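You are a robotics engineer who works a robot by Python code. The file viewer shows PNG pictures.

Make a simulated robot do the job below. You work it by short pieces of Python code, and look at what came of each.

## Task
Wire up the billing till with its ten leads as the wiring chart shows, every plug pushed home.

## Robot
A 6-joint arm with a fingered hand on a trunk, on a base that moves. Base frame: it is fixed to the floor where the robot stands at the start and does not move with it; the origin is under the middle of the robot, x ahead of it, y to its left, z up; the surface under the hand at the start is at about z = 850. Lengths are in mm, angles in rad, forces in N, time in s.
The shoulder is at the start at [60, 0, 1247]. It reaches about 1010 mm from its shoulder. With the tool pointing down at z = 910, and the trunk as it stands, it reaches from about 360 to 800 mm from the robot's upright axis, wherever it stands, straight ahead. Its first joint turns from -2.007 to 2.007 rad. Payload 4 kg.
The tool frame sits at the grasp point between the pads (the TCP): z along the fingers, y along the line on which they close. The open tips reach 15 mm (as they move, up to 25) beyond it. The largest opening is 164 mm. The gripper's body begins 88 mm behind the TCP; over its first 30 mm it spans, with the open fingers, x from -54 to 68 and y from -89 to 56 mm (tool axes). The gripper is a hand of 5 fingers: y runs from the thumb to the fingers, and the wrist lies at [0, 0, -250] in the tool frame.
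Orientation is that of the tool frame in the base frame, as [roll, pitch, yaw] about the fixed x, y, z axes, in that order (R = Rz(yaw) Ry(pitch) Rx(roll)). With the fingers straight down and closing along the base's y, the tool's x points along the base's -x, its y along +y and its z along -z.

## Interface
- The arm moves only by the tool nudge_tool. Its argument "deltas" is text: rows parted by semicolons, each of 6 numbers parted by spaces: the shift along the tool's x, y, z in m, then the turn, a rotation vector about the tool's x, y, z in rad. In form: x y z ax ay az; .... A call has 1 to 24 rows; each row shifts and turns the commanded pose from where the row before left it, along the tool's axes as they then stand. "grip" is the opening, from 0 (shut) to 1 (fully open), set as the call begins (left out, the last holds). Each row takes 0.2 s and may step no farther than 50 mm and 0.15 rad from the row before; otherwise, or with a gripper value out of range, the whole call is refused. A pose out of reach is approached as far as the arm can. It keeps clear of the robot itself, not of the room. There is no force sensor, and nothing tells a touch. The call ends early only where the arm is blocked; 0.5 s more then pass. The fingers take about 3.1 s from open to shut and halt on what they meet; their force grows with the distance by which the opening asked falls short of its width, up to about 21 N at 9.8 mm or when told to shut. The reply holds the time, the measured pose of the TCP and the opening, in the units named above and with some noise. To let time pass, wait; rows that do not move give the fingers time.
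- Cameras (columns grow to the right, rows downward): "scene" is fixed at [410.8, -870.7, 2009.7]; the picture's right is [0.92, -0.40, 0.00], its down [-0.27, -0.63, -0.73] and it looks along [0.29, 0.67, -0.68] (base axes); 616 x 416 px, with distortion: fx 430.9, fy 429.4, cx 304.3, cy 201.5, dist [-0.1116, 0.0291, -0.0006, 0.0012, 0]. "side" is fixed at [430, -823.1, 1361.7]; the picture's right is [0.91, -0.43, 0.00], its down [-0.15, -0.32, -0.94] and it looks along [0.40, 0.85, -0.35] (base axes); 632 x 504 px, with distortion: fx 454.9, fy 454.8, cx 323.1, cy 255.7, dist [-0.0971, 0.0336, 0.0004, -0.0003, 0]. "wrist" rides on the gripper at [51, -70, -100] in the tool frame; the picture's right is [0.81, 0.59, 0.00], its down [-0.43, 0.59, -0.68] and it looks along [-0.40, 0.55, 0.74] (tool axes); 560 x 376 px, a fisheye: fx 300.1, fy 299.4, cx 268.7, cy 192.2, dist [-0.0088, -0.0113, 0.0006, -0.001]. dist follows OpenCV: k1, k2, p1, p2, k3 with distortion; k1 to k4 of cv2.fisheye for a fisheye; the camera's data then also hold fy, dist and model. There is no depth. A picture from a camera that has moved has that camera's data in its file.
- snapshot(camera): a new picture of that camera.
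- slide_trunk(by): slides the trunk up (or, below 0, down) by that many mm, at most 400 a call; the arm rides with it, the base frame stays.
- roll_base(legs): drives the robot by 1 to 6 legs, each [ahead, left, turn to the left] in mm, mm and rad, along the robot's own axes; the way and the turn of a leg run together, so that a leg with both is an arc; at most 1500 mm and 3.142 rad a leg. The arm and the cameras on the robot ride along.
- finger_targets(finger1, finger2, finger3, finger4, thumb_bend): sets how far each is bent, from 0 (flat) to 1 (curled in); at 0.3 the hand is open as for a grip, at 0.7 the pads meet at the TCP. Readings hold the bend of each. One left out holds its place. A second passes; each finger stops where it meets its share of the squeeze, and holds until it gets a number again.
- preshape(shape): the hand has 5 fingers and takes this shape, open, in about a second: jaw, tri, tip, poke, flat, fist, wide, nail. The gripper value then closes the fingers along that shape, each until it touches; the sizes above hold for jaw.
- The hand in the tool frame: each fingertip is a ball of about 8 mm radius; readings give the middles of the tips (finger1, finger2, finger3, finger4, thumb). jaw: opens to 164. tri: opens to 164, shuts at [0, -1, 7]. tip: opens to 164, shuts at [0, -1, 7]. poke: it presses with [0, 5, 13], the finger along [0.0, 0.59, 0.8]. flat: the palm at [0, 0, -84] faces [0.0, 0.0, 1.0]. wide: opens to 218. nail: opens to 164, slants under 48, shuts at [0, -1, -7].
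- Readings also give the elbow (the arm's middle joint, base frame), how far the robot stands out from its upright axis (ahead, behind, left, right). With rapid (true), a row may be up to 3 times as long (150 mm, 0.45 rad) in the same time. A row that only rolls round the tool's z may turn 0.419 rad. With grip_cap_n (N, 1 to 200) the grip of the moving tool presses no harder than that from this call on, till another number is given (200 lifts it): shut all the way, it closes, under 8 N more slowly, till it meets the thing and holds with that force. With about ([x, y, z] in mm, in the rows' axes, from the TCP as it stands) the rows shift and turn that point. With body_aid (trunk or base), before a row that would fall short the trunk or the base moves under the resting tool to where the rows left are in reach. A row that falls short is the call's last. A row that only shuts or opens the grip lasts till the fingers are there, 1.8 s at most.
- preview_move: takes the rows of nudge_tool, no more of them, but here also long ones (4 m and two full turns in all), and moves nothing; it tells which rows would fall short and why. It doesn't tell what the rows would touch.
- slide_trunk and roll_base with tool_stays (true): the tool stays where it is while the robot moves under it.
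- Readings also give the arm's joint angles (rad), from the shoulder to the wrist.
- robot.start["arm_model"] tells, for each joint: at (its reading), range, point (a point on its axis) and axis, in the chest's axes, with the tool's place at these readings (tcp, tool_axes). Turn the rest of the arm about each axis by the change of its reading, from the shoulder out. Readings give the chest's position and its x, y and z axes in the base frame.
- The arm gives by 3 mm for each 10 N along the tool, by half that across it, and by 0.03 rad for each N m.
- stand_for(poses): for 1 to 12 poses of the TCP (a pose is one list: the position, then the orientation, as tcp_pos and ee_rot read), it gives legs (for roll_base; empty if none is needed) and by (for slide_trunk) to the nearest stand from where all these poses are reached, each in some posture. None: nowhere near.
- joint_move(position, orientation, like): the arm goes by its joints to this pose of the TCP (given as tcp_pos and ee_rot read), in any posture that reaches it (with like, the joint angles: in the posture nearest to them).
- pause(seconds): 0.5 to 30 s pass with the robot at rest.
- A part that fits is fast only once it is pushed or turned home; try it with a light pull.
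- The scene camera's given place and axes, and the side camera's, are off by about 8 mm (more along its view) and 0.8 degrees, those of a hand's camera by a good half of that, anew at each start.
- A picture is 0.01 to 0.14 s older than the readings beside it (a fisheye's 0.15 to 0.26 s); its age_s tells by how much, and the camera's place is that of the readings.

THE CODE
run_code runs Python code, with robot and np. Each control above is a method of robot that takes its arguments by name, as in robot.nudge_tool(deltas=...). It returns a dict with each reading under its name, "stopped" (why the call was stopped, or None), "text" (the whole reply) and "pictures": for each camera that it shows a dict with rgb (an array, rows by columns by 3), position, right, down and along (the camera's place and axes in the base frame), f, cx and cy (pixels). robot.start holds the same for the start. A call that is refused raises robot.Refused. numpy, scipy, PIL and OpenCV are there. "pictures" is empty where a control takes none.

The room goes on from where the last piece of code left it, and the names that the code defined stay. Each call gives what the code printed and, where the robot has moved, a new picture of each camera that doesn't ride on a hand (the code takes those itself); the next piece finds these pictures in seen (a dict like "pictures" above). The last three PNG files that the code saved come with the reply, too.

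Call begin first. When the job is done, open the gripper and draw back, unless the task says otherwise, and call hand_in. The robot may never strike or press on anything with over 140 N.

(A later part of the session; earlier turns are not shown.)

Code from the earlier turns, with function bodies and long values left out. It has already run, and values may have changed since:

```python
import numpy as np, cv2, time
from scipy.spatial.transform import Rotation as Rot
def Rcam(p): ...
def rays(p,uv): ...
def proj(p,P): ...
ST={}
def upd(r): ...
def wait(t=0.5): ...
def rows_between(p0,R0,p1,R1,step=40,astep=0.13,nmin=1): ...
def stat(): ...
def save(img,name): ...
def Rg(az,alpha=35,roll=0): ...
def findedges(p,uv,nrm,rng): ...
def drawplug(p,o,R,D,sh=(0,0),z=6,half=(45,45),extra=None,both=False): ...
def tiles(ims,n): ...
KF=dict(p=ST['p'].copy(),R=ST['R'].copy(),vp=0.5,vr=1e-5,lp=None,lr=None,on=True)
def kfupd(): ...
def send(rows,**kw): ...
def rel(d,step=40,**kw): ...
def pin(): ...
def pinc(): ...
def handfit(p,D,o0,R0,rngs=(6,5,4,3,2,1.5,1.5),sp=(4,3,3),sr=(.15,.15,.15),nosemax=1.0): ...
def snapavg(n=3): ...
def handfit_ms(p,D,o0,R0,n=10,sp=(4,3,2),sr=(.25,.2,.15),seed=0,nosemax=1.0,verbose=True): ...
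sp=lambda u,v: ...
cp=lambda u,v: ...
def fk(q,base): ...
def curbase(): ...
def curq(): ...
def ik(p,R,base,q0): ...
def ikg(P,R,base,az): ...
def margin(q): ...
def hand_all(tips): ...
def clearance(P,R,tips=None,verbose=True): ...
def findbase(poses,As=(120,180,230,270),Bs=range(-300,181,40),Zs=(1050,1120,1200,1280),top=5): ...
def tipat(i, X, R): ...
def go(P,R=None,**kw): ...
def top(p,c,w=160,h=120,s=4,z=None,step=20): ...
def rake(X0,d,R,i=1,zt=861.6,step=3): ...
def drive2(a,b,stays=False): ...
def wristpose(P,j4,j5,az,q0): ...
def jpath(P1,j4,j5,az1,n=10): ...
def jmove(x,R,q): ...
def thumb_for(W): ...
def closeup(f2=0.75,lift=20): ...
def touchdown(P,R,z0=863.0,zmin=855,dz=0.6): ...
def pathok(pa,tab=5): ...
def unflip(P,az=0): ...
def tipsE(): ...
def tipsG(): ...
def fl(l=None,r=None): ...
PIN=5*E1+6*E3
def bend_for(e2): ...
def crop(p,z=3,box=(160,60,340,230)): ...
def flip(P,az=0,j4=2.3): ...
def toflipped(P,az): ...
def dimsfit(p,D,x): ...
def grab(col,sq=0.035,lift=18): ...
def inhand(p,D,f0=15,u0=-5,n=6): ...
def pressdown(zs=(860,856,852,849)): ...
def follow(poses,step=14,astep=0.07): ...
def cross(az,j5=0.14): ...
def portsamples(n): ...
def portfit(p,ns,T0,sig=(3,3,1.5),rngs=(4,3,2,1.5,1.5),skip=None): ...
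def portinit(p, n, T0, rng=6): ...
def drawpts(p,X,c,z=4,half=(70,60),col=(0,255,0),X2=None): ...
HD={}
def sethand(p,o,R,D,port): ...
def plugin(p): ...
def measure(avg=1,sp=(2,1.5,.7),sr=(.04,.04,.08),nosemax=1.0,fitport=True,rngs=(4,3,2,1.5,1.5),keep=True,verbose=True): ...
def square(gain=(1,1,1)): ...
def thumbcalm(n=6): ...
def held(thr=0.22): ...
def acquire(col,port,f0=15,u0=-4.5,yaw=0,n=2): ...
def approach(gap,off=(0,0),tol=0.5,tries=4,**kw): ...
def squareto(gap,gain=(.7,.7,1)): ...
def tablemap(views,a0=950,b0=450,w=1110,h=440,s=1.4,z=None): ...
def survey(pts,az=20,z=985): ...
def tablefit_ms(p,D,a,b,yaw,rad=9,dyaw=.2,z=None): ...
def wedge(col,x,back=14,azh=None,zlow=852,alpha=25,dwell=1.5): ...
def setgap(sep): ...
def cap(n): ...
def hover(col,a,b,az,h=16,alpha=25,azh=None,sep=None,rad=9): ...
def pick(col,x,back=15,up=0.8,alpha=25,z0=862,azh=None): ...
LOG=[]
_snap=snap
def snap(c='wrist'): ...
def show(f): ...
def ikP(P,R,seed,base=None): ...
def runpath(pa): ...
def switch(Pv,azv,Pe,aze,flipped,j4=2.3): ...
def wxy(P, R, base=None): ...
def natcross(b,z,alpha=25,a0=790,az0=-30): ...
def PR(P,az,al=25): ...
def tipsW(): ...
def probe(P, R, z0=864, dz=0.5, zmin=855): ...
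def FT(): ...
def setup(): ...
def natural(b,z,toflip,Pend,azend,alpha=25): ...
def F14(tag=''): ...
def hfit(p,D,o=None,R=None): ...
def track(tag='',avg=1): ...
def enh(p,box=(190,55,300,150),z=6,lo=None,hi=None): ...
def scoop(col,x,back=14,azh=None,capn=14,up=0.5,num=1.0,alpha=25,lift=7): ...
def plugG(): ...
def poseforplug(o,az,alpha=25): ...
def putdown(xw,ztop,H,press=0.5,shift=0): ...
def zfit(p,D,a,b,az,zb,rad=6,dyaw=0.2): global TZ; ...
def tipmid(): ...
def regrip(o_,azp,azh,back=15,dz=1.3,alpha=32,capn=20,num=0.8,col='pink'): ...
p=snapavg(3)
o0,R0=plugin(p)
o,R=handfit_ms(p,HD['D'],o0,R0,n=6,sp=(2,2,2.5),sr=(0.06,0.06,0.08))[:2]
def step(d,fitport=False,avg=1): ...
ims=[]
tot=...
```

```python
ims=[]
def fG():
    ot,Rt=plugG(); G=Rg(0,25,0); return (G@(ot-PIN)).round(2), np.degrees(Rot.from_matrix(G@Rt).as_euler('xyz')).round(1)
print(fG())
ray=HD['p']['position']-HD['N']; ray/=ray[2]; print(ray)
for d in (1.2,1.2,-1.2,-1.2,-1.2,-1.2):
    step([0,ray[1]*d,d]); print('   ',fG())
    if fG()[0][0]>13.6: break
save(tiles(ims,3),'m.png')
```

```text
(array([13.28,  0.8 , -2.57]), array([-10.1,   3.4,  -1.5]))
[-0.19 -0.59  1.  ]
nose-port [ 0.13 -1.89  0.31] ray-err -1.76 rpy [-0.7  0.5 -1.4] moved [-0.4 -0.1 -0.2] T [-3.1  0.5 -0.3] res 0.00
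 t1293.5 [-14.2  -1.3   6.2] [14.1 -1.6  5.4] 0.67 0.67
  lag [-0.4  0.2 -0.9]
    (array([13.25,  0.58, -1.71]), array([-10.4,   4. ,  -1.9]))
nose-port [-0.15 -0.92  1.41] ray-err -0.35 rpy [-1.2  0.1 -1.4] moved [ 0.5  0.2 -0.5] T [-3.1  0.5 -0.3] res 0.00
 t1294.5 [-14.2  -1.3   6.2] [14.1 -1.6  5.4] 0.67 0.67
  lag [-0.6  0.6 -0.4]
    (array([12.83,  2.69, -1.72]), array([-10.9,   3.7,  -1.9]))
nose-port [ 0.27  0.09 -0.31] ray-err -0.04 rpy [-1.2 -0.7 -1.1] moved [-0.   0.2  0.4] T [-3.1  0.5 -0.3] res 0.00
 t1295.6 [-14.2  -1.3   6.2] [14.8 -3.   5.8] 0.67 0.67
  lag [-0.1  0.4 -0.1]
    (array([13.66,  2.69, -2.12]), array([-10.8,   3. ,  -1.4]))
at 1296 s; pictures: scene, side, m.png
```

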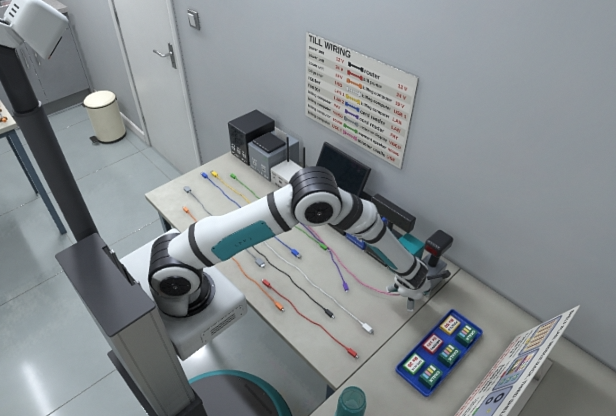

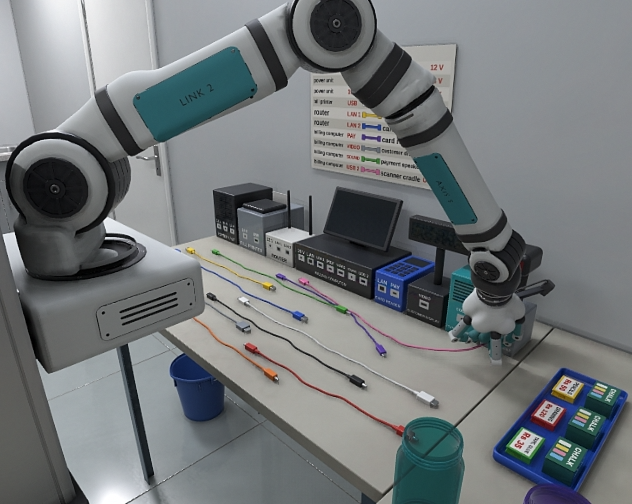

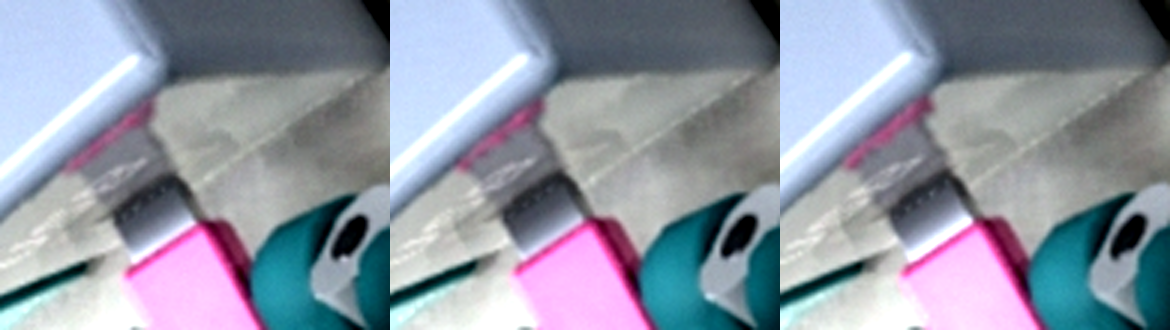

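```python
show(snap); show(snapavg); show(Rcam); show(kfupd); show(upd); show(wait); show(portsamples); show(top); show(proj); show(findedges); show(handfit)
for q in LOG[-13:]:
    print((q['Rt'].T@(q['position']-q['tcp'])).round(2))
print(KF)
p=snapavg(6)
s=snap('side')
save(enh(p,box=(200,55,310,150),z=9),'e.png')
save(cv2.resize(s['rgb'][290:380,450:550],None,fx=8,fy=8,interpolation=cv2.INTER_CUBIC),'s.png')
```

```text
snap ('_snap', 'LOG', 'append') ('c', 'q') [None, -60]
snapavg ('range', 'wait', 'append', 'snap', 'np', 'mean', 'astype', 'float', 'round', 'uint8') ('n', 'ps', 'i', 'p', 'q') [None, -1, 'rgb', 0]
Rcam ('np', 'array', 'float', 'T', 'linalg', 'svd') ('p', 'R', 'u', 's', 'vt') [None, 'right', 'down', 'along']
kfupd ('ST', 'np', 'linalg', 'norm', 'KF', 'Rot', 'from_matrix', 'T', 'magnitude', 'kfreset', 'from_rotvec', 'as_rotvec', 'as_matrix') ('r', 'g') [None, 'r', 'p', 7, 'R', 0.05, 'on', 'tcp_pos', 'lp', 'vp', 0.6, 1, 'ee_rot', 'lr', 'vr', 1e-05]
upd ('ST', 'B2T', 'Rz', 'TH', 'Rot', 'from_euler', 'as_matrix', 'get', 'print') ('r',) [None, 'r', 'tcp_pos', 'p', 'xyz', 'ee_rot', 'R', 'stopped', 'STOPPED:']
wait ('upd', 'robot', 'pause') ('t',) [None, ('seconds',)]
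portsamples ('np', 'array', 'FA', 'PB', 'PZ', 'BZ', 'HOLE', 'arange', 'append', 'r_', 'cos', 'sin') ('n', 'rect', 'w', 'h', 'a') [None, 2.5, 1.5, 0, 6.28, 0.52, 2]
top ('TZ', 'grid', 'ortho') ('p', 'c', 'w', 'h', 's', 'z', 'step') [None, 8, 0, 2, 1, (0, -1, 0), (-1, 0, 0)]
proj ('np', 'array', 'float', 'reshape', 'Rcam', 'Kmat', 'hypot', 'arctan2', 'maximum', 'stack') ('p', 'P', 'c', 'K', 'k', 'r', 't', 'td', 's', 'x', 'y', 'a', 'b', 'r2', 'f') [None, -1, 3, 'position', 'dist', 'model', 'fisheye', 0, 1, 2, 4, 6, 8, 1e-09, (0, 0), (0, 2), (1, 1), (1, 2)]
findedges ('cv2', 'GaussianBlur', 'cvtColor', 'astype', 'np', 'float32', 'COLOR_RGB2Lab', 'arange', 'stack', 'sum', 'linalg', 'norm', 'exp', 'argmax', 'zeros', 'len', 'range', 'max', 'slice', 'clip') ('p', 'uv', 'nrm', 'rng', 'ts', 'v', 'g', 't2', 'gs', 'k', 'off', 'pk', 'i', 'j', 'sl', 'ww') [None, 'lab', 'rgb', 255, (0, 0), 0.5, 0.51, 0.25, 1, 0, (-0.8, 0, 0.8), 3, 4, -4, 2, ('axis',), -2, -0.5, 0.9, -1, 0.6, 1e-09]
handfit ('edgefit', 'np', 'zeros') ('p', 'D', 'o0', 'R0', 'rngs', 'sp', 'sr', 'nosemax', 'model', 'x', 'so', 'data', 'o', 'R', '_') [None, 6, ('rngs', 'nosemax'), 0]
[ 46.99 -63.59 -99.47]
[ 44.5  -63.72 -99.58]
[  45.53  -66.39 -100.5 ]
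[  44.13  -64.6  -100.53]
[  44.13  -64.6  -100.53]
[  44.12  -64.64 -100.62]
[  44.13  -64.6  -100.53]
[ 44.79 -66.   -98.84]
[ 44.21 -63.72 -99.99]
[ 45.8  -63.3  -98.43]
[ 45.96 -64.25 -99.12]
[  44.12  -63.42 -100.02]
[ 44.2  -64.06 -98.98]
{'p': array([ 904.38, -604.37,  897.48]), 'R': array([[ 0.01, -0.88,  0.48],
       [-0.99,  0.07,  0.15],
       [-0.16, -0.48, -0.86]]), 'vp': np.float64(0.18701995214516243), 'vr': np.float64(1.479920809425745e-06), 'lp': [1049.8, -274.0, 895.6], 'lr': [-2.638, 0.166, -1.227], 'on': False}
at 1298 s; pictures: scene, side, e.png, s.png
```

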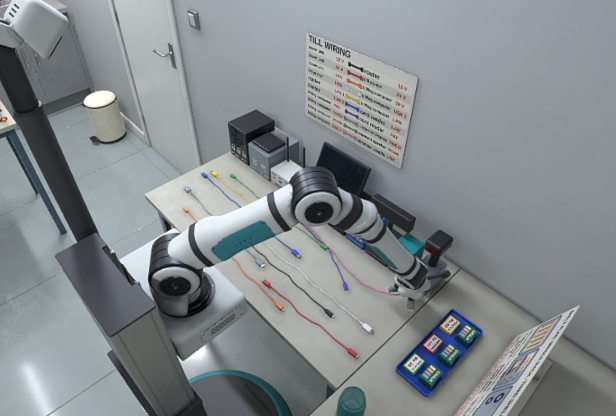

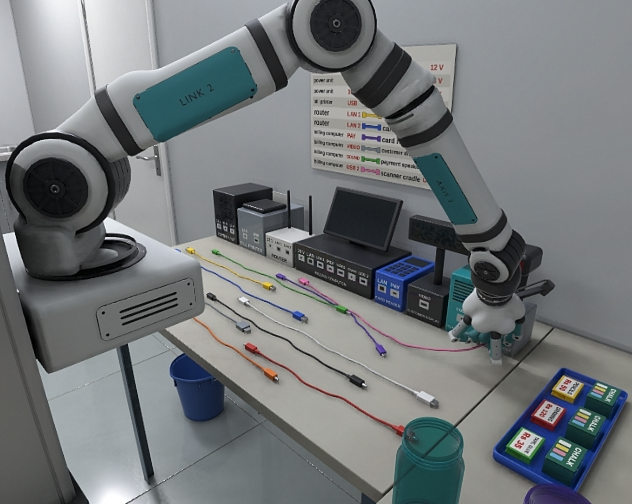

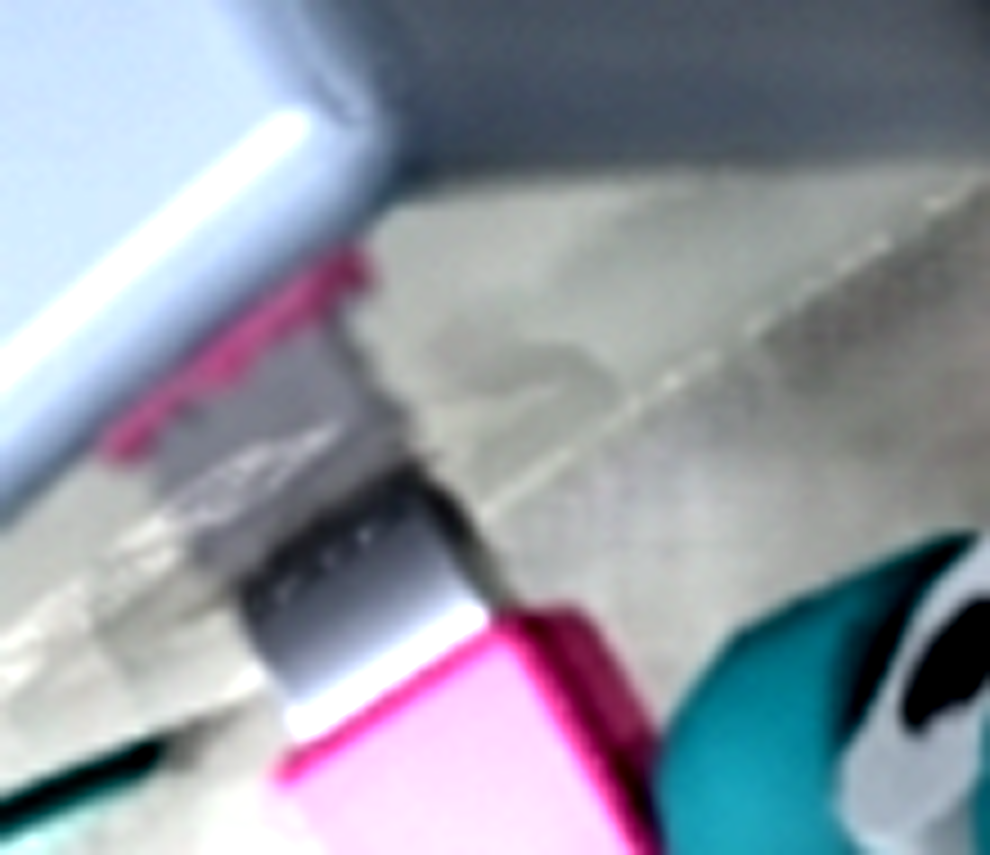

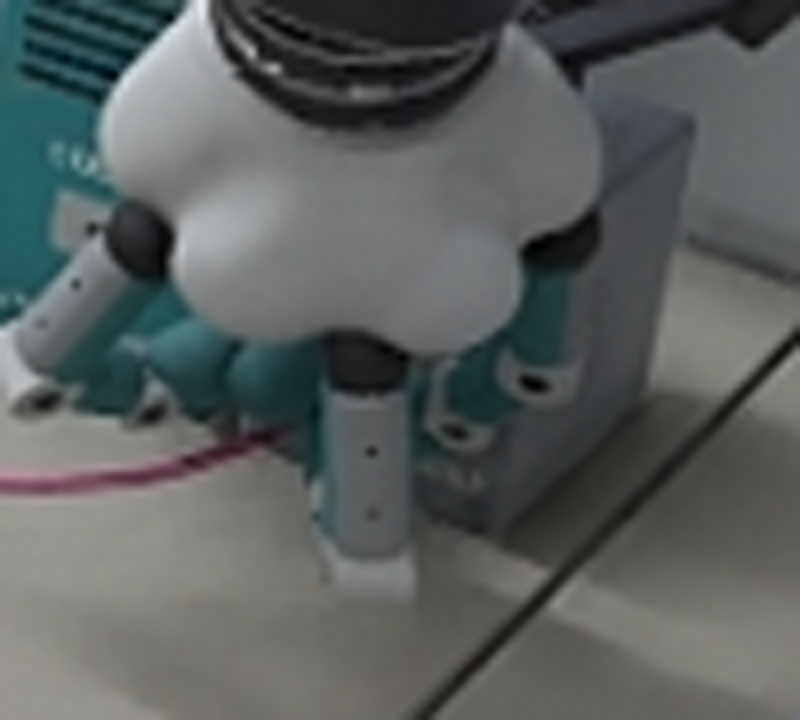

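```python
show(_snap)
KF['on']=True; k0=dict(KF); q=snap(); KF['on']=False
CM=KF['R'].T@(q['position']-KF['p']); CR=KF['R'].T@Rcam(q); print(CM,CR)
def plugT():
    return CM+CR@HD['oc'], CR@HD['Rc']
def fG():
    ot,Rt=plugT(); G=Rg(0,25,0); return (G@(ot-PIN)).round(2), np.degrees(Rot.from_matrix(G@Rt).as_euler('xyz')).round(1)
print(fG())
def look(avg=1):
    measure(avg=avg,fitport=False,verbose=False); ims.append(enh(HD['p'],box=(190,50,320,160),z=3)); return fG()
ims=[]
print(look())
```

```text
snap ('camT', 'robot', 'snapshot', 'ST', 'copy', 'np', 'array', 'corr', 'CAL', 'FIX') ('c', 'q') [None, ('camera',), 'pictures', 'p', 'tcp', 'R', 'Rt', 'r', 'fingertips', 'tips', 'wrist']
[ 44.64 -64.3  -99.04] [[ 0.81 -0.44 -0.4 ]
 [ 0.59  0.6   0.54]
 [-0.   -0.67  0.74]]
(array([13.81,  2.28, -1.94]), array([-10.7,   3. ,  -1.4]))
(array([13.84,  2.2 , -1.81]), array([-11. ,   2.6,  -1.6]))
at 1298 s; pictures: none, as the robot has not moved
```

```python
CM=np.mean([q['Rt'].T@(q['position']-q['tcp']) for q in LOG],0); print(CM)
f0=look()[0][0]; print(f0)
def rows(ds):
    send([np.r_[KF['R'].T@np.array(d,float)/1000,0,0,0] for d in ds])
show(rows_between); print(rows_between(KF['p'],KF['R'],KF['p']+[1,0,0],KF['R'],40,0.13))
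```

```text
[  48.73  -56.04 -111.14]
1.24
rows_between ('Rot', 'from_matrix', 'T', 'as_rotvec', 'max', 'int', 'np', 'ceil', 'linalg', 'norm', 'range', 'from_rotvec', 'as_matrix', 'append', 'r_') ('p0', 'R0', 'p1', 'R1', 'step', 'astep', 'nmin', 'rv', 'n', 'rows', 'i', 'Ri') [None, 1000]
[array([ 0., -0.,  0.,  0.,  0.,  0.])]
at 1298 s; pictures: none, as the robot has not moved
```

```python
CM=np.median([q['Rt'].T@(q['position']-q['tcp']) for q in LOG],0); print(CM)
ims=[]
f0=look()[0][0]; print(f0)
def rows(ds):
    send([np.r_[KF['R'].T@np.array(d,float)/1000,0,0,0] for d in ds])
rows([[0.7,0.5,0]]); wait(); print(look())
zc=1.2
for dz in (0,-1,-1,-1,-1,-1):
    zc+=dz
    rows([[0,ray[1]*dz,dz],[0,0.75,0],[0,0.75,0],[0,0,0],[0,-1,0],[0,-1,0],[0,-1,0],[0,0,0],[0,0.75,0],[0,0.75,0]]); wait()
    g=look(); print(zc,g); F14()
    if g[0][0]>f0+0.5: break
save(tiles(ims,4),'m.png')
```

```text
[ 45.78 -64.06 -99.3 ]
13.52
(array([13.15,  0.65, -1.43]), array([-10.7,   2.6,  -2.4]))
1.2 (array([13.14,  0.84, -1.3 ]), array([-10.4,   3. ,  -1.8]))
 t1301.7 [-14.2  -1.3   6.2] [13.8 -1.4  5.5] 0.67 0.67
0.19999999999999996 (array([12.94,  0.94, -1.46]), array([-9.7,  4.2, -1.9]))
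 t1304.5 [-14.2  -1.3   6.2] [13.8 -1.4  5.5] 0.67 0.67
-0.8 (array([12.29,  1.42, -1.4 ]), array([-8.9,  4.7, -0.6]))
 t1307.3 [-14.2  -1.3   6.2] [13.8 -1.4  5.5] 0.67 0.67
-1.8 (array([12.01,  1.78, -1.35]), array([-8.1,  4.1,  0.5]))
 t1310.0 [-14.2  -1.3   6.2] [13.8 -1.4  5.5] 0.68 0.67
-2.8 (array([11.93,  2.19, -1.35]), array([-8.1,  4.7,  1.1]))
 t1312.5 [-14.2  -1.3   6.2] [13.8 -1.4  5.5] 0.68 0.67
-3.8 (array([12.23,  2.7 , -1.32]), array([-8.6,  3.8,  2.8]))
 t1315.2 [-14.2  -1.3   6.2] [13.8 -1.4  5.5] 0.67 0.67
at 1315 s; pictures: scene, side, m.png
```

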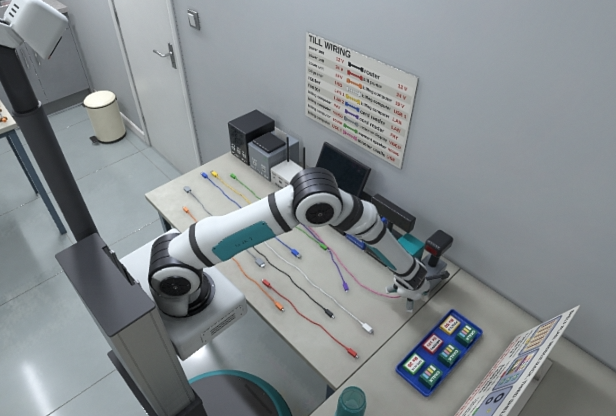

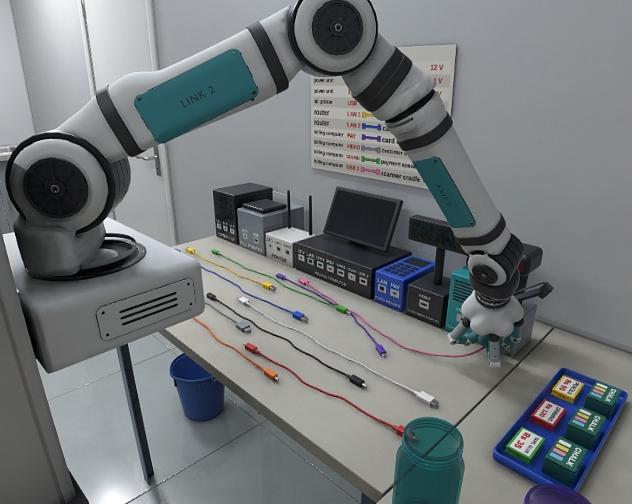

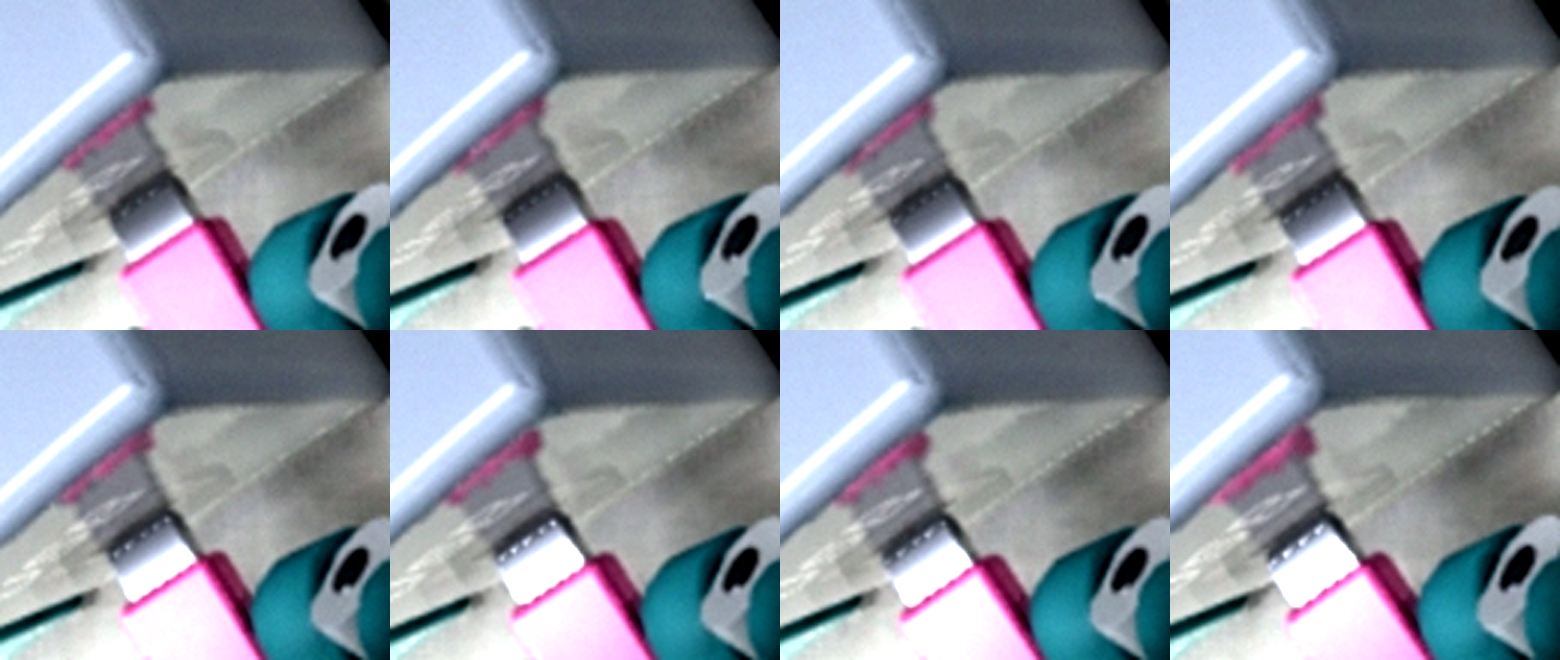

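```python
rel([-12,0,0],step=3); rel([0,-2.2,3.8],step=3); wait(); KF['on']=True
p=snapavg(4); o0,R0=plugin(p)
o,R=handfit_ms(p,HD['D'],o0,R0,n=10,sp=(3,3,4),sr=(0.12,0.2,0.12))[:2]; sethand(p,o,R,HD['D'],'scUSB'); print(fG())
ims=[drawplug(p,o,R,HD['D'],z=5,half=(45,45))]
HD['T']=np.array(portinit(p,'scUSB',np.array([-2.6,0.9,-0.3]),rng=4))
for k in range(6):
    measure(avg=2); rel([1.4,0,0]); wait()
measure(avg=2); ims.append(cv2.resize(HD['im'],(495,450)))
save(np.hstack(ims),'m.png')
```

```text
0.49 front centre rel pinch (f,l,u) [14.82  2.35  0.57] roll,pitch(down+),yaw [-9.75  0.46 -0.89]
0.49 front centre rel pinch (f,l,u) [14.82  2.35  0.57] roll,pitch(down+),yaw [-9.74  0.39 -0.9 ]
0.49 front centre rel pinch (f,l,u) [14.81  2.35  0.58] roll,pitch(down+),yaw [-9.81  0.5  -0.83]
(array([13.8 ,  1.5 , -0.34]), array([-9.8,  0.5, -0.9]))
nose-port [-10.15   0.32   0.57] ray-err 0.55 rpy [-0.2 -2.8 -0.7] moved [-0.  -0.   0.1] T [-2.4  0.2 -0.3] res 0.10
nose-port [-9.85  0.42  0.41] ray-err 0.59 rpy [-0.3 -3.1 -1. ] moved [ 0.   0.  -0.1] T [-2.4  0.3 -0.3] res 0.11
nose-port [-8.12  0.66  0.54] ray-err 0.88 rpy [ 0.2 -3.6 -1.3] moved [ 0.1 -0.   0.1] T [-2.   0.9 -0.3] res 0.10
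nose-port [-7.61 -1.14  0.95] ray-err -0.75 rpy [-0.5 -3.6 -1.1] moved [-0.  -0.   0.1] T [-2.1  2.7 -0.3] res 0.20
nose-port [-6.59 -1.8   0.13] ray-err -1.75 rpy [ 0.  -2.6 -0.6] moved [-0.1 -0.   0.1] T [-2.2  2.1 -0.3] res 0.15
nose-port [-4.2  -0.17  0.94] ray-err 0.22 rpy [ 0.1 -3.  -1.2] moved [ 0.1  0.  -0.1] T [-2.   1.2 -0.3] res 0.09
nose-port [-2.13  0.96  0.04] ray-err 0.98 rpy [-0.1 -2.5 -0.5] moved [-0.1 -0.   0.1] T [-1.5  1.2 -0.3] res 0.06
at 1329 s; pictures: scene, side, m.png
```

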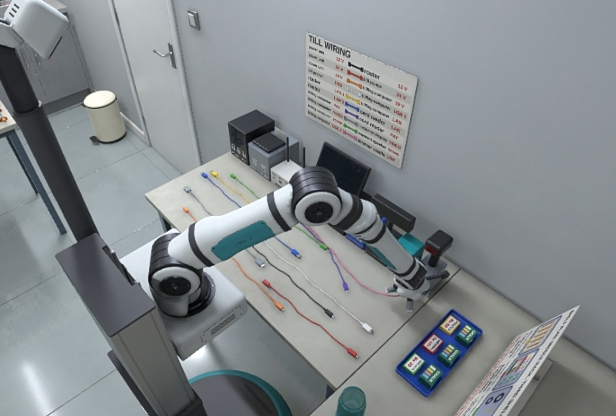

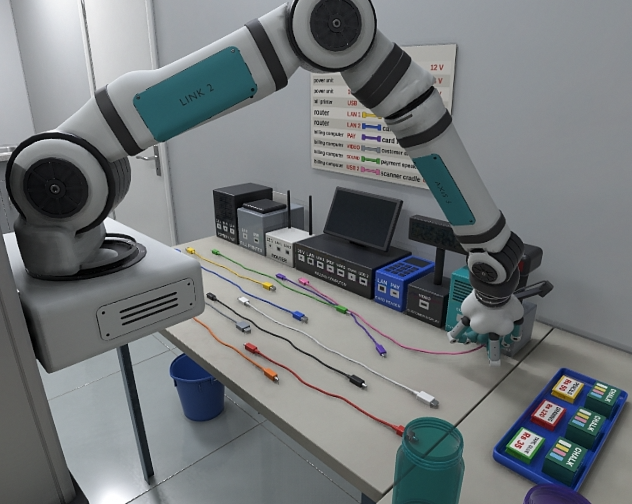

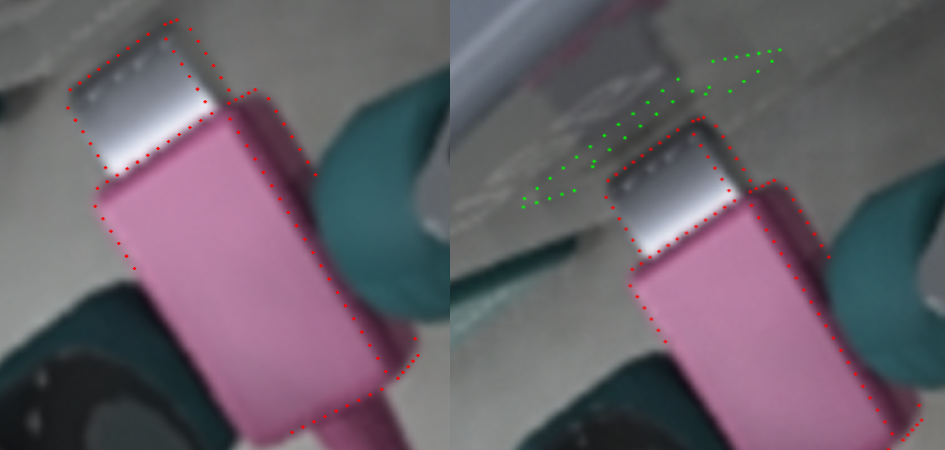

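```python
L=LOG[-14:]
fr=[(L[2*i]['rgb'].astype(np.float32)+L[2*i+1]['rgb'])/2 for i in range(7)]
def gray(x): return cv2.cvtColor(x.astype(np.float32),cv2.COLOR_RGB2GRAY)
save(tiles([enh(dict(rgb=f),box=(140,10,330,160),z=2) for f in fr],4),'m.png')
def subshift(A,B,c,h,c2,r=22):
    t=gray(A)[c[1]-h:c[1]+h+1,c[0]-h:c[0]+h+1]
    x0=max(c2[0]-h-r,0);y0=max(c2[1]-h-r,0)
    s=gray(B)[y0:c2[1]+h+r+1,x0:c2[0]+h+r+1]
    m=cv2.matchTemplate(s,t,cv2.TM_CCOEFF_NORMED); j,i=np.unravel_index(m.argmax(),m.shape)
    def pk(a,b,c_): return 0.5*(a-c_)/(a-2*b+c_)
    return np.array([x0+i+h+pk(*m[j,i-1:i+2]),y0+j+h+pk(*m[j-1:j+2,i])]),m.max()
X=np.array([935.,-637,934]); 
for i in range(7):
    q=L[2*i+1]; uv=proj(q,X)[0]
    if i==0: c0=uv.round().astype(int); print(c0)
    m,s=subshift(fr[0],fr[i],c0,12,uv.round().astype(int),r=10)
    d=rays(L[1],m[None])[0]; Y=L[1]['position']+d*(934-L[1]['position'][2])/d[2]
    print(i,m.round(2),round(s,2),'corner seen at',Y[:2].round(2),'cam',q['position'].round(1))
```

```text
[230  37]
0 [229.96  36.99] 1.0 corner seen at [ 935.08 -636.97] cam [ 903.2 -668.2 1005.1]
1 [230.83  37.42] 0.99 corner seen at [ 934.81 -637.12] cam [ 903.5 -668.  1005. ]
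2 [233.89  41.12] 0.99 corner seen at [ 933.35 -637.27] cam [ 905.7 -667.  1005. ]
3 [236.81  45.68] 0.99 corner seen at [ 931.74 -637.25] cam [ 906.  -666.8 1005.5]
4 [237.12  49.15] 0.98 corner seen at [ 930.89 -636.78] cam [ 906.9 -668.2 1004.7]
5 [239.11  53.24] 0.98 corner seen at [ 929.59 -636.62] cam [ 909.6 -667.3 1005.6]
6 [243.97  57.13] 0.97 corner seen at [ 927.83 -637.19] cam [ 912.1 -666.5 1004.6]
at 1329 s; pictures: m.png
```

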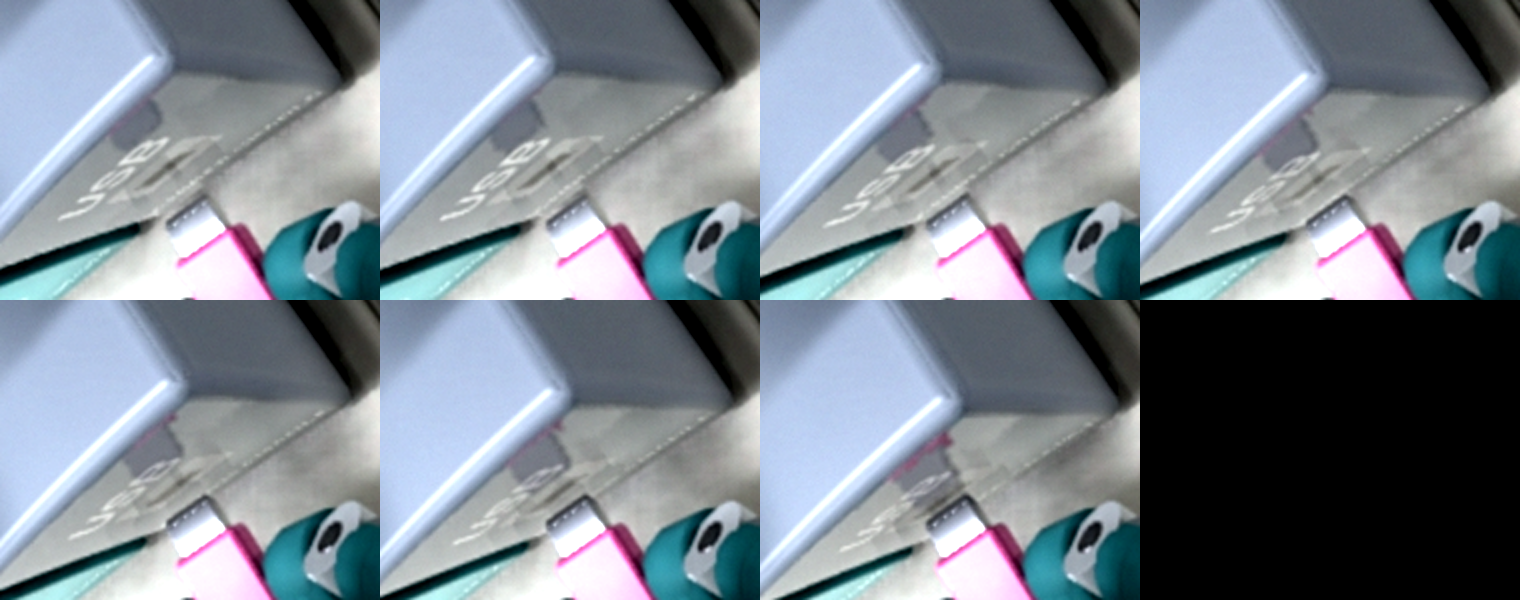

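```python
def farmeasure(n=3):
    p=snapavg(n)
    HD['T']=np.array(portinit(p,HD['port'],HD['T'],rng=3))
    measure(avg=n); return HD['err'].copy()
def rayv():
    r=HD['p']['position']-HD['N']; return r/r[2]
rel([-18,0,0],step=6); rel([3,0,0],step=2); wait()
e=farmeasure(); ray=rayv(); print(ray)
rel([1,-e[1],-e[2]],step=2); wait(); e=farmeasure(); im0=HD['im']
far=dict(e=e,p=KF['p'].copy())
KF['on']=False
def poke(gap,depth=2.5):
    f0=look()[0][0]
    rel([gap-1,0,0],step=4); rel([1+depth,0,0],step=1.2); wait()
    g=look(); print('   poke: pushed back %.2f'%(f0-g[0][0]),g); return f0-g[0][0]
ims=[]
rel([0,-e[1],-e[2]]); gap=-e[0]; cur=0
for t in (0,-1.7,1.7,-3.4,3.4):
    d=t-cur; cur=t
    if d: rel([0,ray[1]*d,d],step=2); wait()
    print('z offset',t); pb=poke(gap)
    if pb<0.8: break
    rel([-7.5,0,0],step=3); wait(); gap=5
save(tiles(ims,4),'c.png'); save(im0,'m.png'); F14()
```

```text
nose-port [-17.28   0.03   0.64] ray-err 0.30 rpy [-0.2 -2.9 -0.9] moved [ 0.1 -0.  -0. ] T [-1.7  0.9 -0.4] res 0.16
[-0.19 -0.6   1.  ]
nose-port [-16.68   0.27  -0.53] ray-err 0.05 rpy [-0.  -2.8 -1. ] moved [ 0. -0.  0.] T [-1.4  1.5 -0.3] res 0.16
z offset 0
   poke: pushed back 1.50 (array([12.35,  1.24, -0.29]), array([-9.8,  1.2, -1.5]))
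z offset -1.7
   poke: pushed back 1.92 (array([11.8 ,  1.43, -0.38]), array([-9.8,  2.3, -0.7]))
z offset 1.7
   poke: pushed back 0.63 (array([13.09,  1.8 , -0.22]), array([-9.5,  0.4,  0.3]))
 t1348.4 [-14.   -1.7   6.7] [13.7 -3.3  6. ] 0.67 0.67
at 1348 s; pictures: scene, side, c.png, m.png
```

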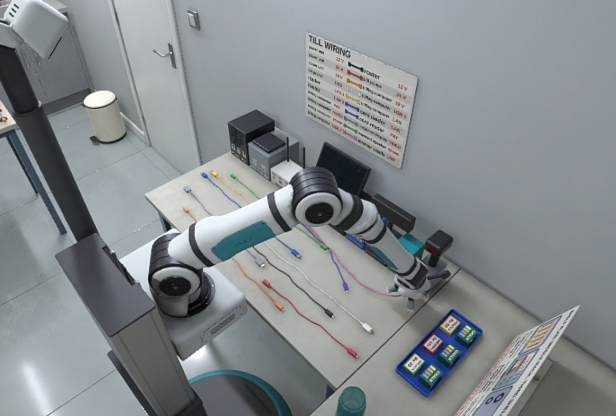

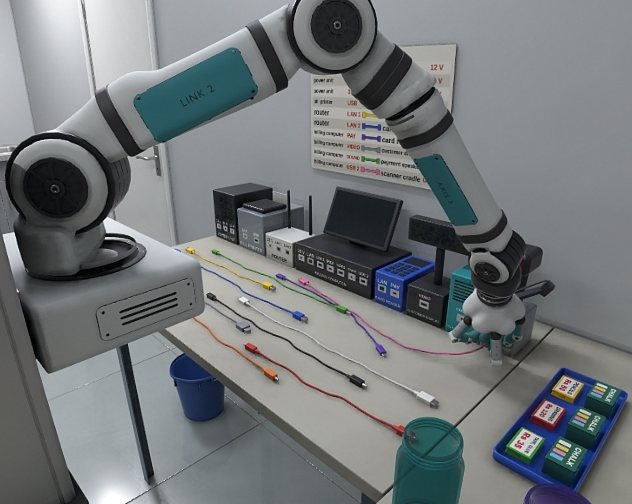

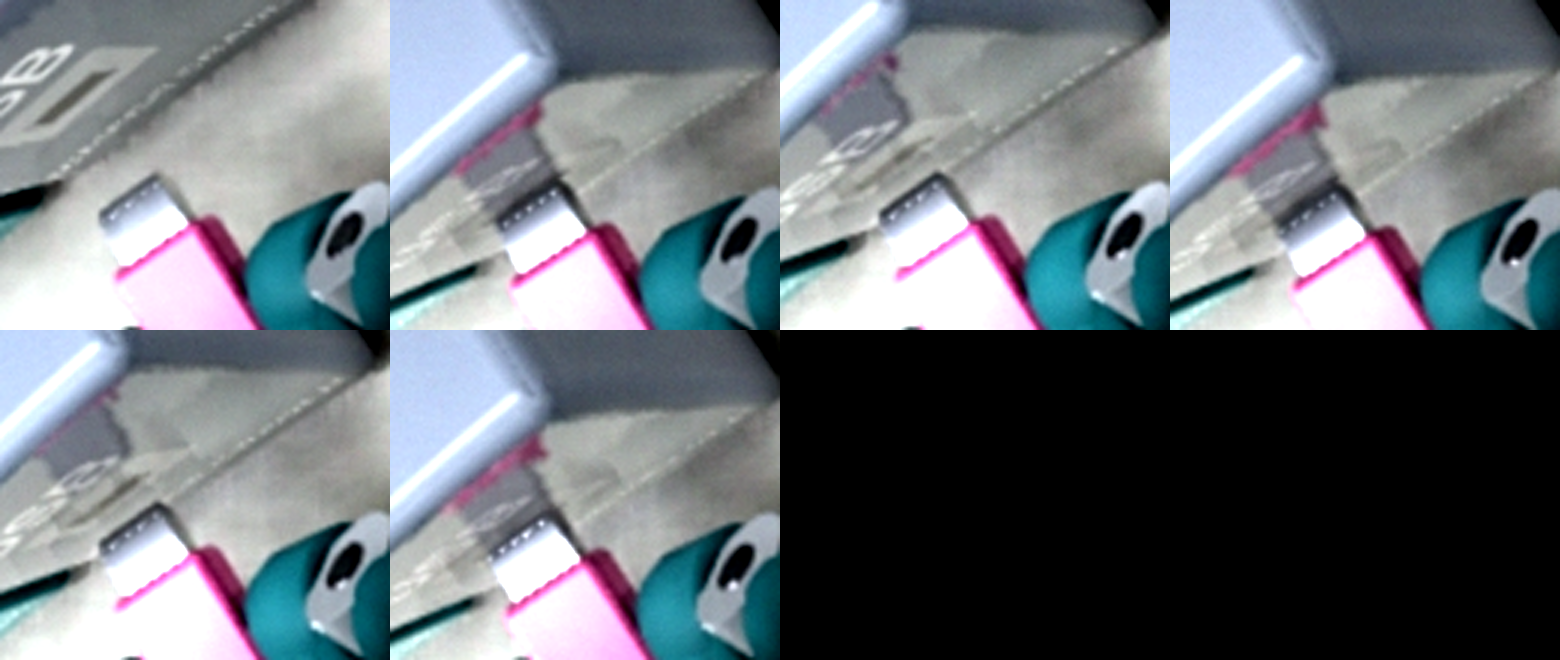

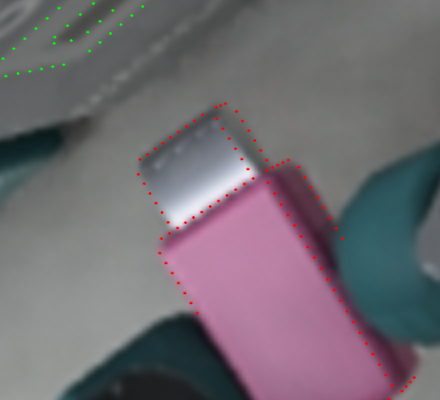

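```python
ims=[]
for k in range(3):
    rel([1.7,0,0],step=1); wait(); print(look()); F14(); print('  lag',(pinc()-pin()).round(1))
    if fG()[0][0]<11: break
save(tiles(ims,3),'c.png')
```

```text
(array([12.58,  1.65, -0.34]), array([-9.2, -0.7, -0.7]))
 t1349.5 [-14.6  -0.9   5.5] [14.1 -1.8  5.6] 0.67 0.67
  lag [2.2 1.2 1. ]
(array([11.43,  1.33, -0.36]), array([-9.8, -0.2, -1.8]))
 t1350.9 [-14.6  -0.9   6. ] [14.4 -1.3  5.9] 0.67 0.68
  lag [ 1.4 -1.3  0.8]
(array([10.68,  1.74, -0.39]), array([-10.6,  -0.6,  -1.4]))
 t1351.9 [-14.   -0.2   6.5] [14.4 -1.3  5.9] 0.67 0.68
  lag [2.1 0.4 1.2]
at 1352 s; pictures: scene, side, c.png
```

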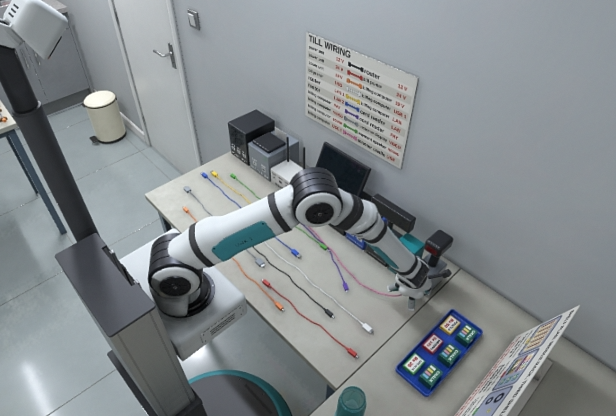

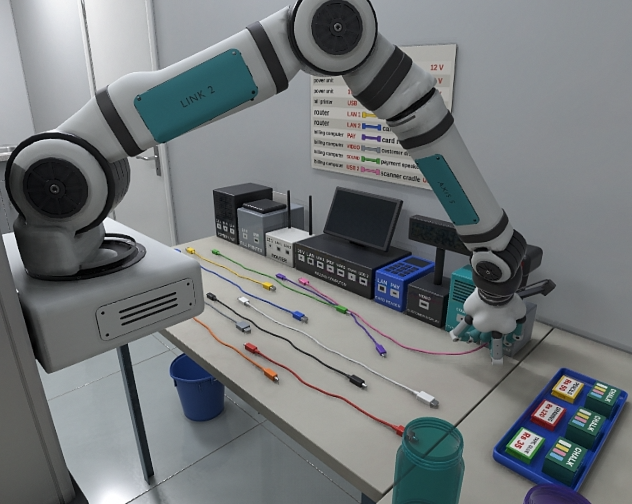

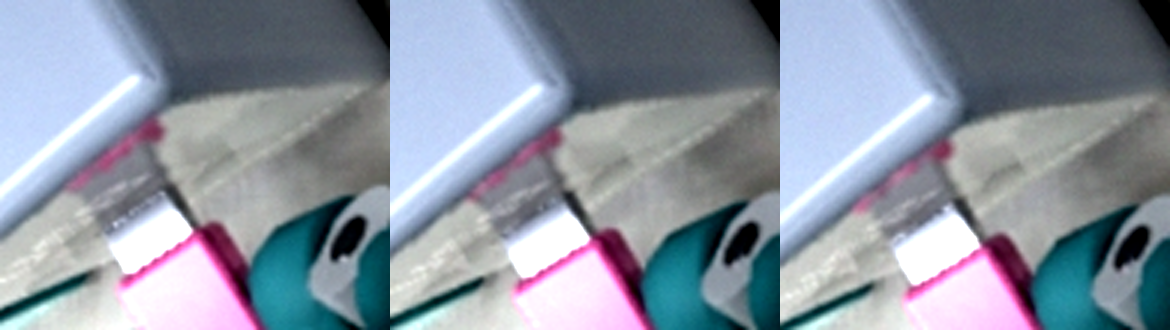

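```python
def noseW():
    ot,Rt=plugT(); return KF['p']+KF['R']@(ot+Rt[:,0]*HD['D'][3])
def turn(rv,d=(0,0,0),N=None):
    N=noseW() if N is None else N
    dR=Rot.from_rotvec(np.radians(rv)).as_matrix()
    send(rows_between(KF['p'],KF['R'],N+dR@(KF['p']-N)+np.array(d,float),dR@KF['R'],1.5,0.025))
def wpose():
    ot,Rt=plugT(); return np.degrees(Rot.from_matrix(KF['R']@Rt).as_euler('xyz')).round(1)
ims=[]; print(wpose())
turn([0,2.5,0],[0,0,0.5]); wait(); print(look(),wpose()); F14(); print('  lag',(pinc()-pin()).round(1))
turn([0,2.0,0],[0,0,0.5]); wait(); print(look(),wpose()); F14(); print('  lag',(pinc()-pin()).round(1))
save(tiles(ims,2),'c.png'); save(enh(snapavg(4),box=(200,55,310,150),z=8),'e.png')
```

```text
[-1.  -4.2 -1.7]
(array([10.39,  2.01, -0.74]), array([-11.8,  -1. ,  -1. ])) [-2.3 -2.2 -1.3]
 t1353.2 [-14.   -0.2   6.5] [12.6 -0.7  5.9] 0.67 0.68
  lag [1.8 2.  0.7]
(array([10.25,  1.86, -0.72]), array([-12.9,  -0.7,  -0.9])) [-3.5  0.1 -1.2]
 t1354.4 [-15.9   0.8   6.1] [13.6  0.7  5.8] 0.67 0.68
  lag [1.4 1.2 1. ]
at 1356 s; pictures: scene, side, c.png, e.png
```

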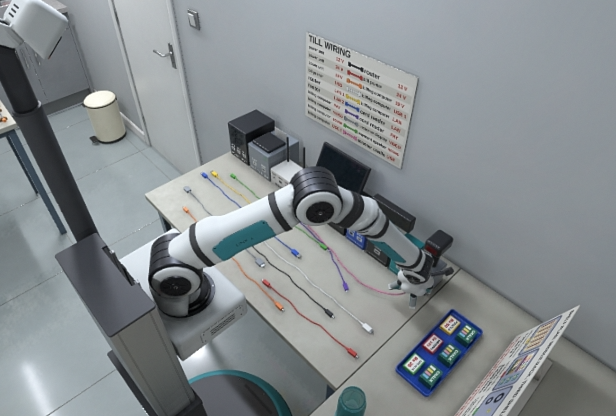

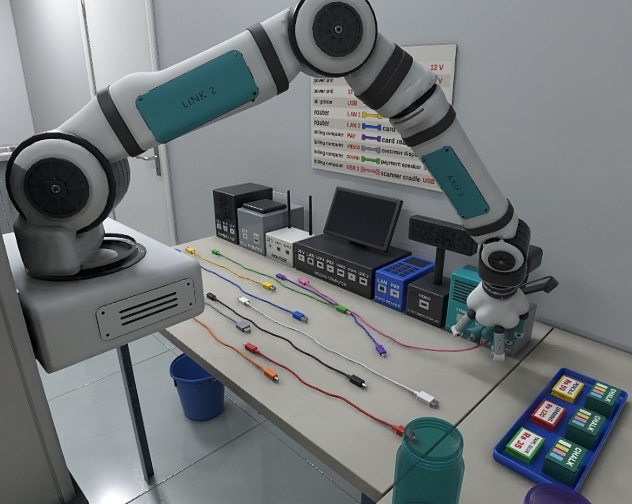

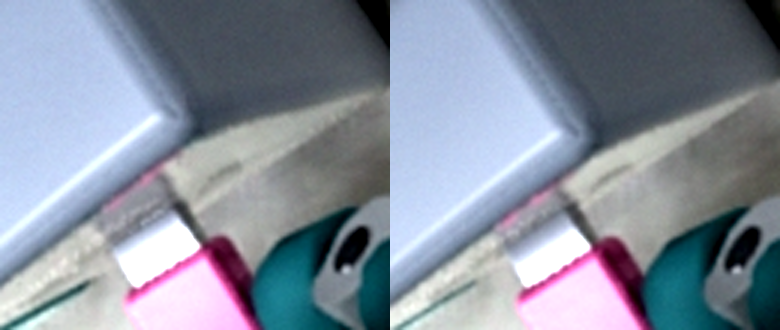

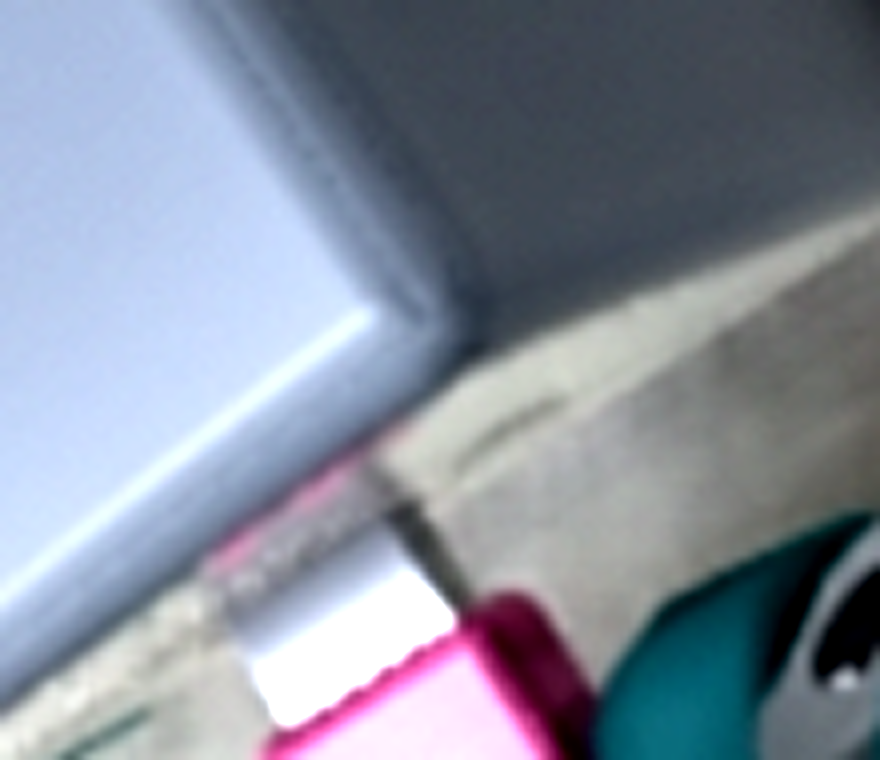

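```python
ims=[]
turn([2.5,-1.5,0.5],[0,0,0]); wait(); print(look(),wpose()); F14()
for k in range(3):
    rel([1.5,0,0],step=1); wait(); print(look(),wpose()); F14(); print('  lag',(pinc()-pin()).round(1),'front a',(ST['p']+ST['R']@plugT()[0]).round(1))
    if fG()[0][0]<7: break
save(tiles(ims,4),'c.png')
```

```text
(array([ 9.89,  1.63, -0.78]), array([-14.2,  -0.7,  -1.8])) [-2.3 -1.2 -1.6]
 t1357.4 [-15.9   0.8   6.1] [12.8 -0.9  5.9] 0.67 0.68
(array([ 8.86,  1.83, -0.72]), array([-13.6,   0.1,  -1.4])) [-1.7 -0.5 -1.1]
 t1358.5 [-15.9   0.8   6.1] [12.9  0.4  5.1] 0.67 0.68
  lag [ 3.  -0.4  0.6] front a [ 925.9 -602.4  895.9]
(array([ 7.91,  1.8 , -0.98]), array([-14.6,  -0.5,  -1.3])) [-2.6 -1.1 -1.1]
 t1359.7 [-15.9   0.8   6.1] [12.9  0.4  5.1] 0.67 0.68
  lag [2.1 0.8 1.8] front a [ 927.3 -603.5  894.4]
(array([ 5.85,  1.68, -1.05]), array([-14.6,   0. ,  -1.2])) [-2.7 -0.6 -0.9]
 t1360.9 [-15.9   0.8   6.1] [13.3 -0.6  4.7] 0.67 0.68
  lag [ 1.  -0.5  1.2] front a [ 927.9 -602.4  894.9]
at 1361 s; pictures: scene, side, c.png
```

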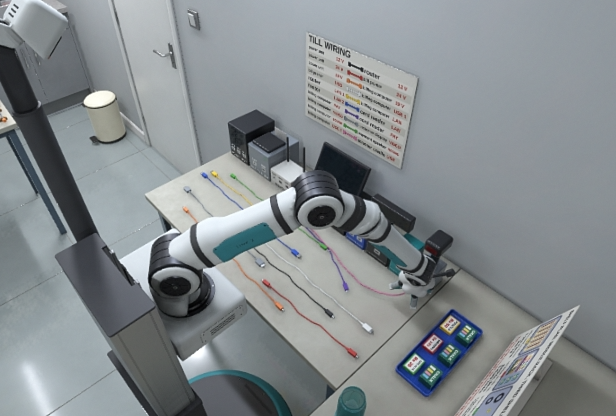

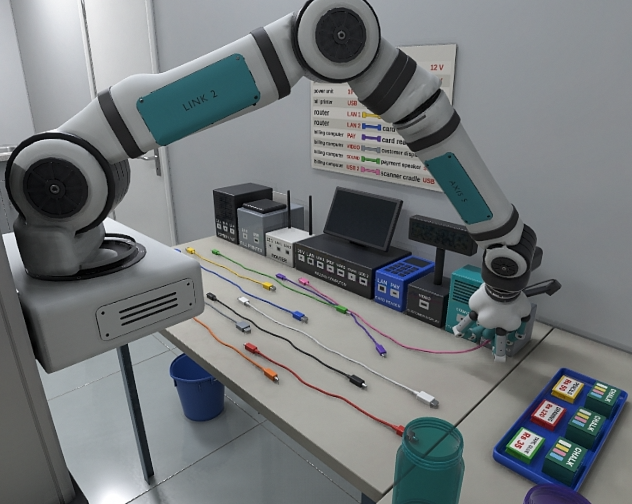

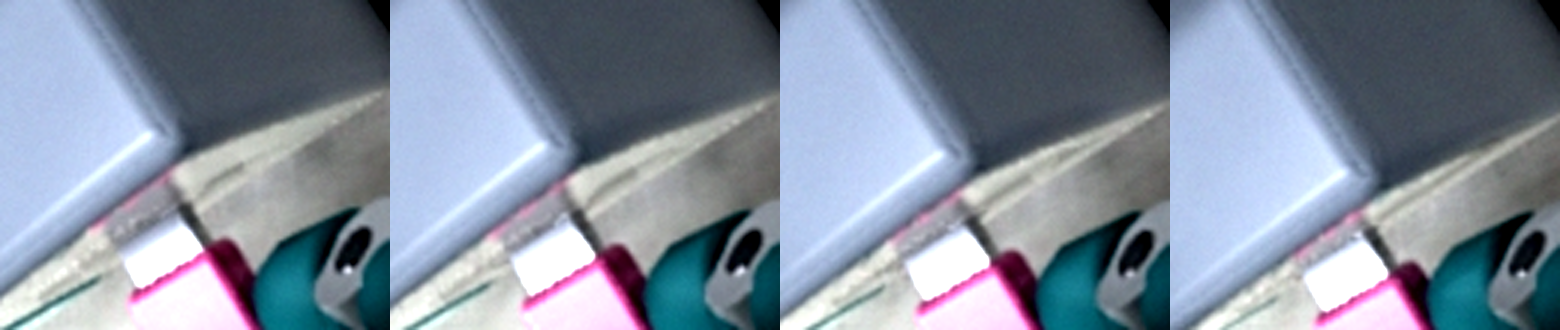

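```python
ims=[]
def rep():
    g=look(); F14(); print('  ',g,wpose(),'lag',(pinc()-pin()).round(1),'front',(ST['p']+ST['R']@plugT()[0]).round(1))
for k in range(5):
    rel([-1.7,0,0],step=1); wait(); rep()
save(tiles(ims,5),'c.png')
```

```text
t1362.1 [-15.9   0.8   6.1] [12.5 -0.3  5.1] 0.67 0.68
   (array([ 6.26,  1.9 , -1.35]), array([-15.1,  -0.2,  -0.9])) [-3.2 -0.9 -0.7] lag [-0.4 -0.1  1. ] front [ 928.  -602.5  894.9]
 t1363.2 [-15.    0.4   6.4] [13.9 -0.6  5.8] 0.67 0.68
   (array([ 7.51,  1.7 , -1.26]), array([-15.3,  -0.3,  -1.2])) [-3.3 -0.9 -1. ] lag [0.6 1.5 1.9] front [ 926.6 -604.3  894. ]
 t1364.4 [-14.5  -1.2   6.4] [12.7 -2.1  5.7] 0.67 0.68
   (array([ 8.75,  2.18, -1.41]), array([-15.4,   0. ,  -0.4])) [-3.4 -0.7 -0.1] lag [-0.4  0.6  0.4] front [ 927.1 -602.9  895.6]
 t1365.6 [-15.5  -2.4   6.1] [13.9 -2.9  5.8] 0.67 0.67
   (array([10.08,  1.89, -1.32]), array([-15.1,   0.5,  -0.3])) [-3.2 -0.3  0.2] lag [-0.7  0.4 -0. ] front [ 927. -603.  896.]
 t1366.6 [-15.3  -3.2   6.3] [13.9 -2.9  5.8] 0.67 0.67
   (array([10.18,  1.86, -1.28]), array([-14.5,  -0.1,  -0.4])) [-2.5 -0.9 -0.1] lag [-0.7  0.4  1.3] front [ 925.4 -603.   894.7]
at 1367 s; pictures: scene, side, c.png
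```

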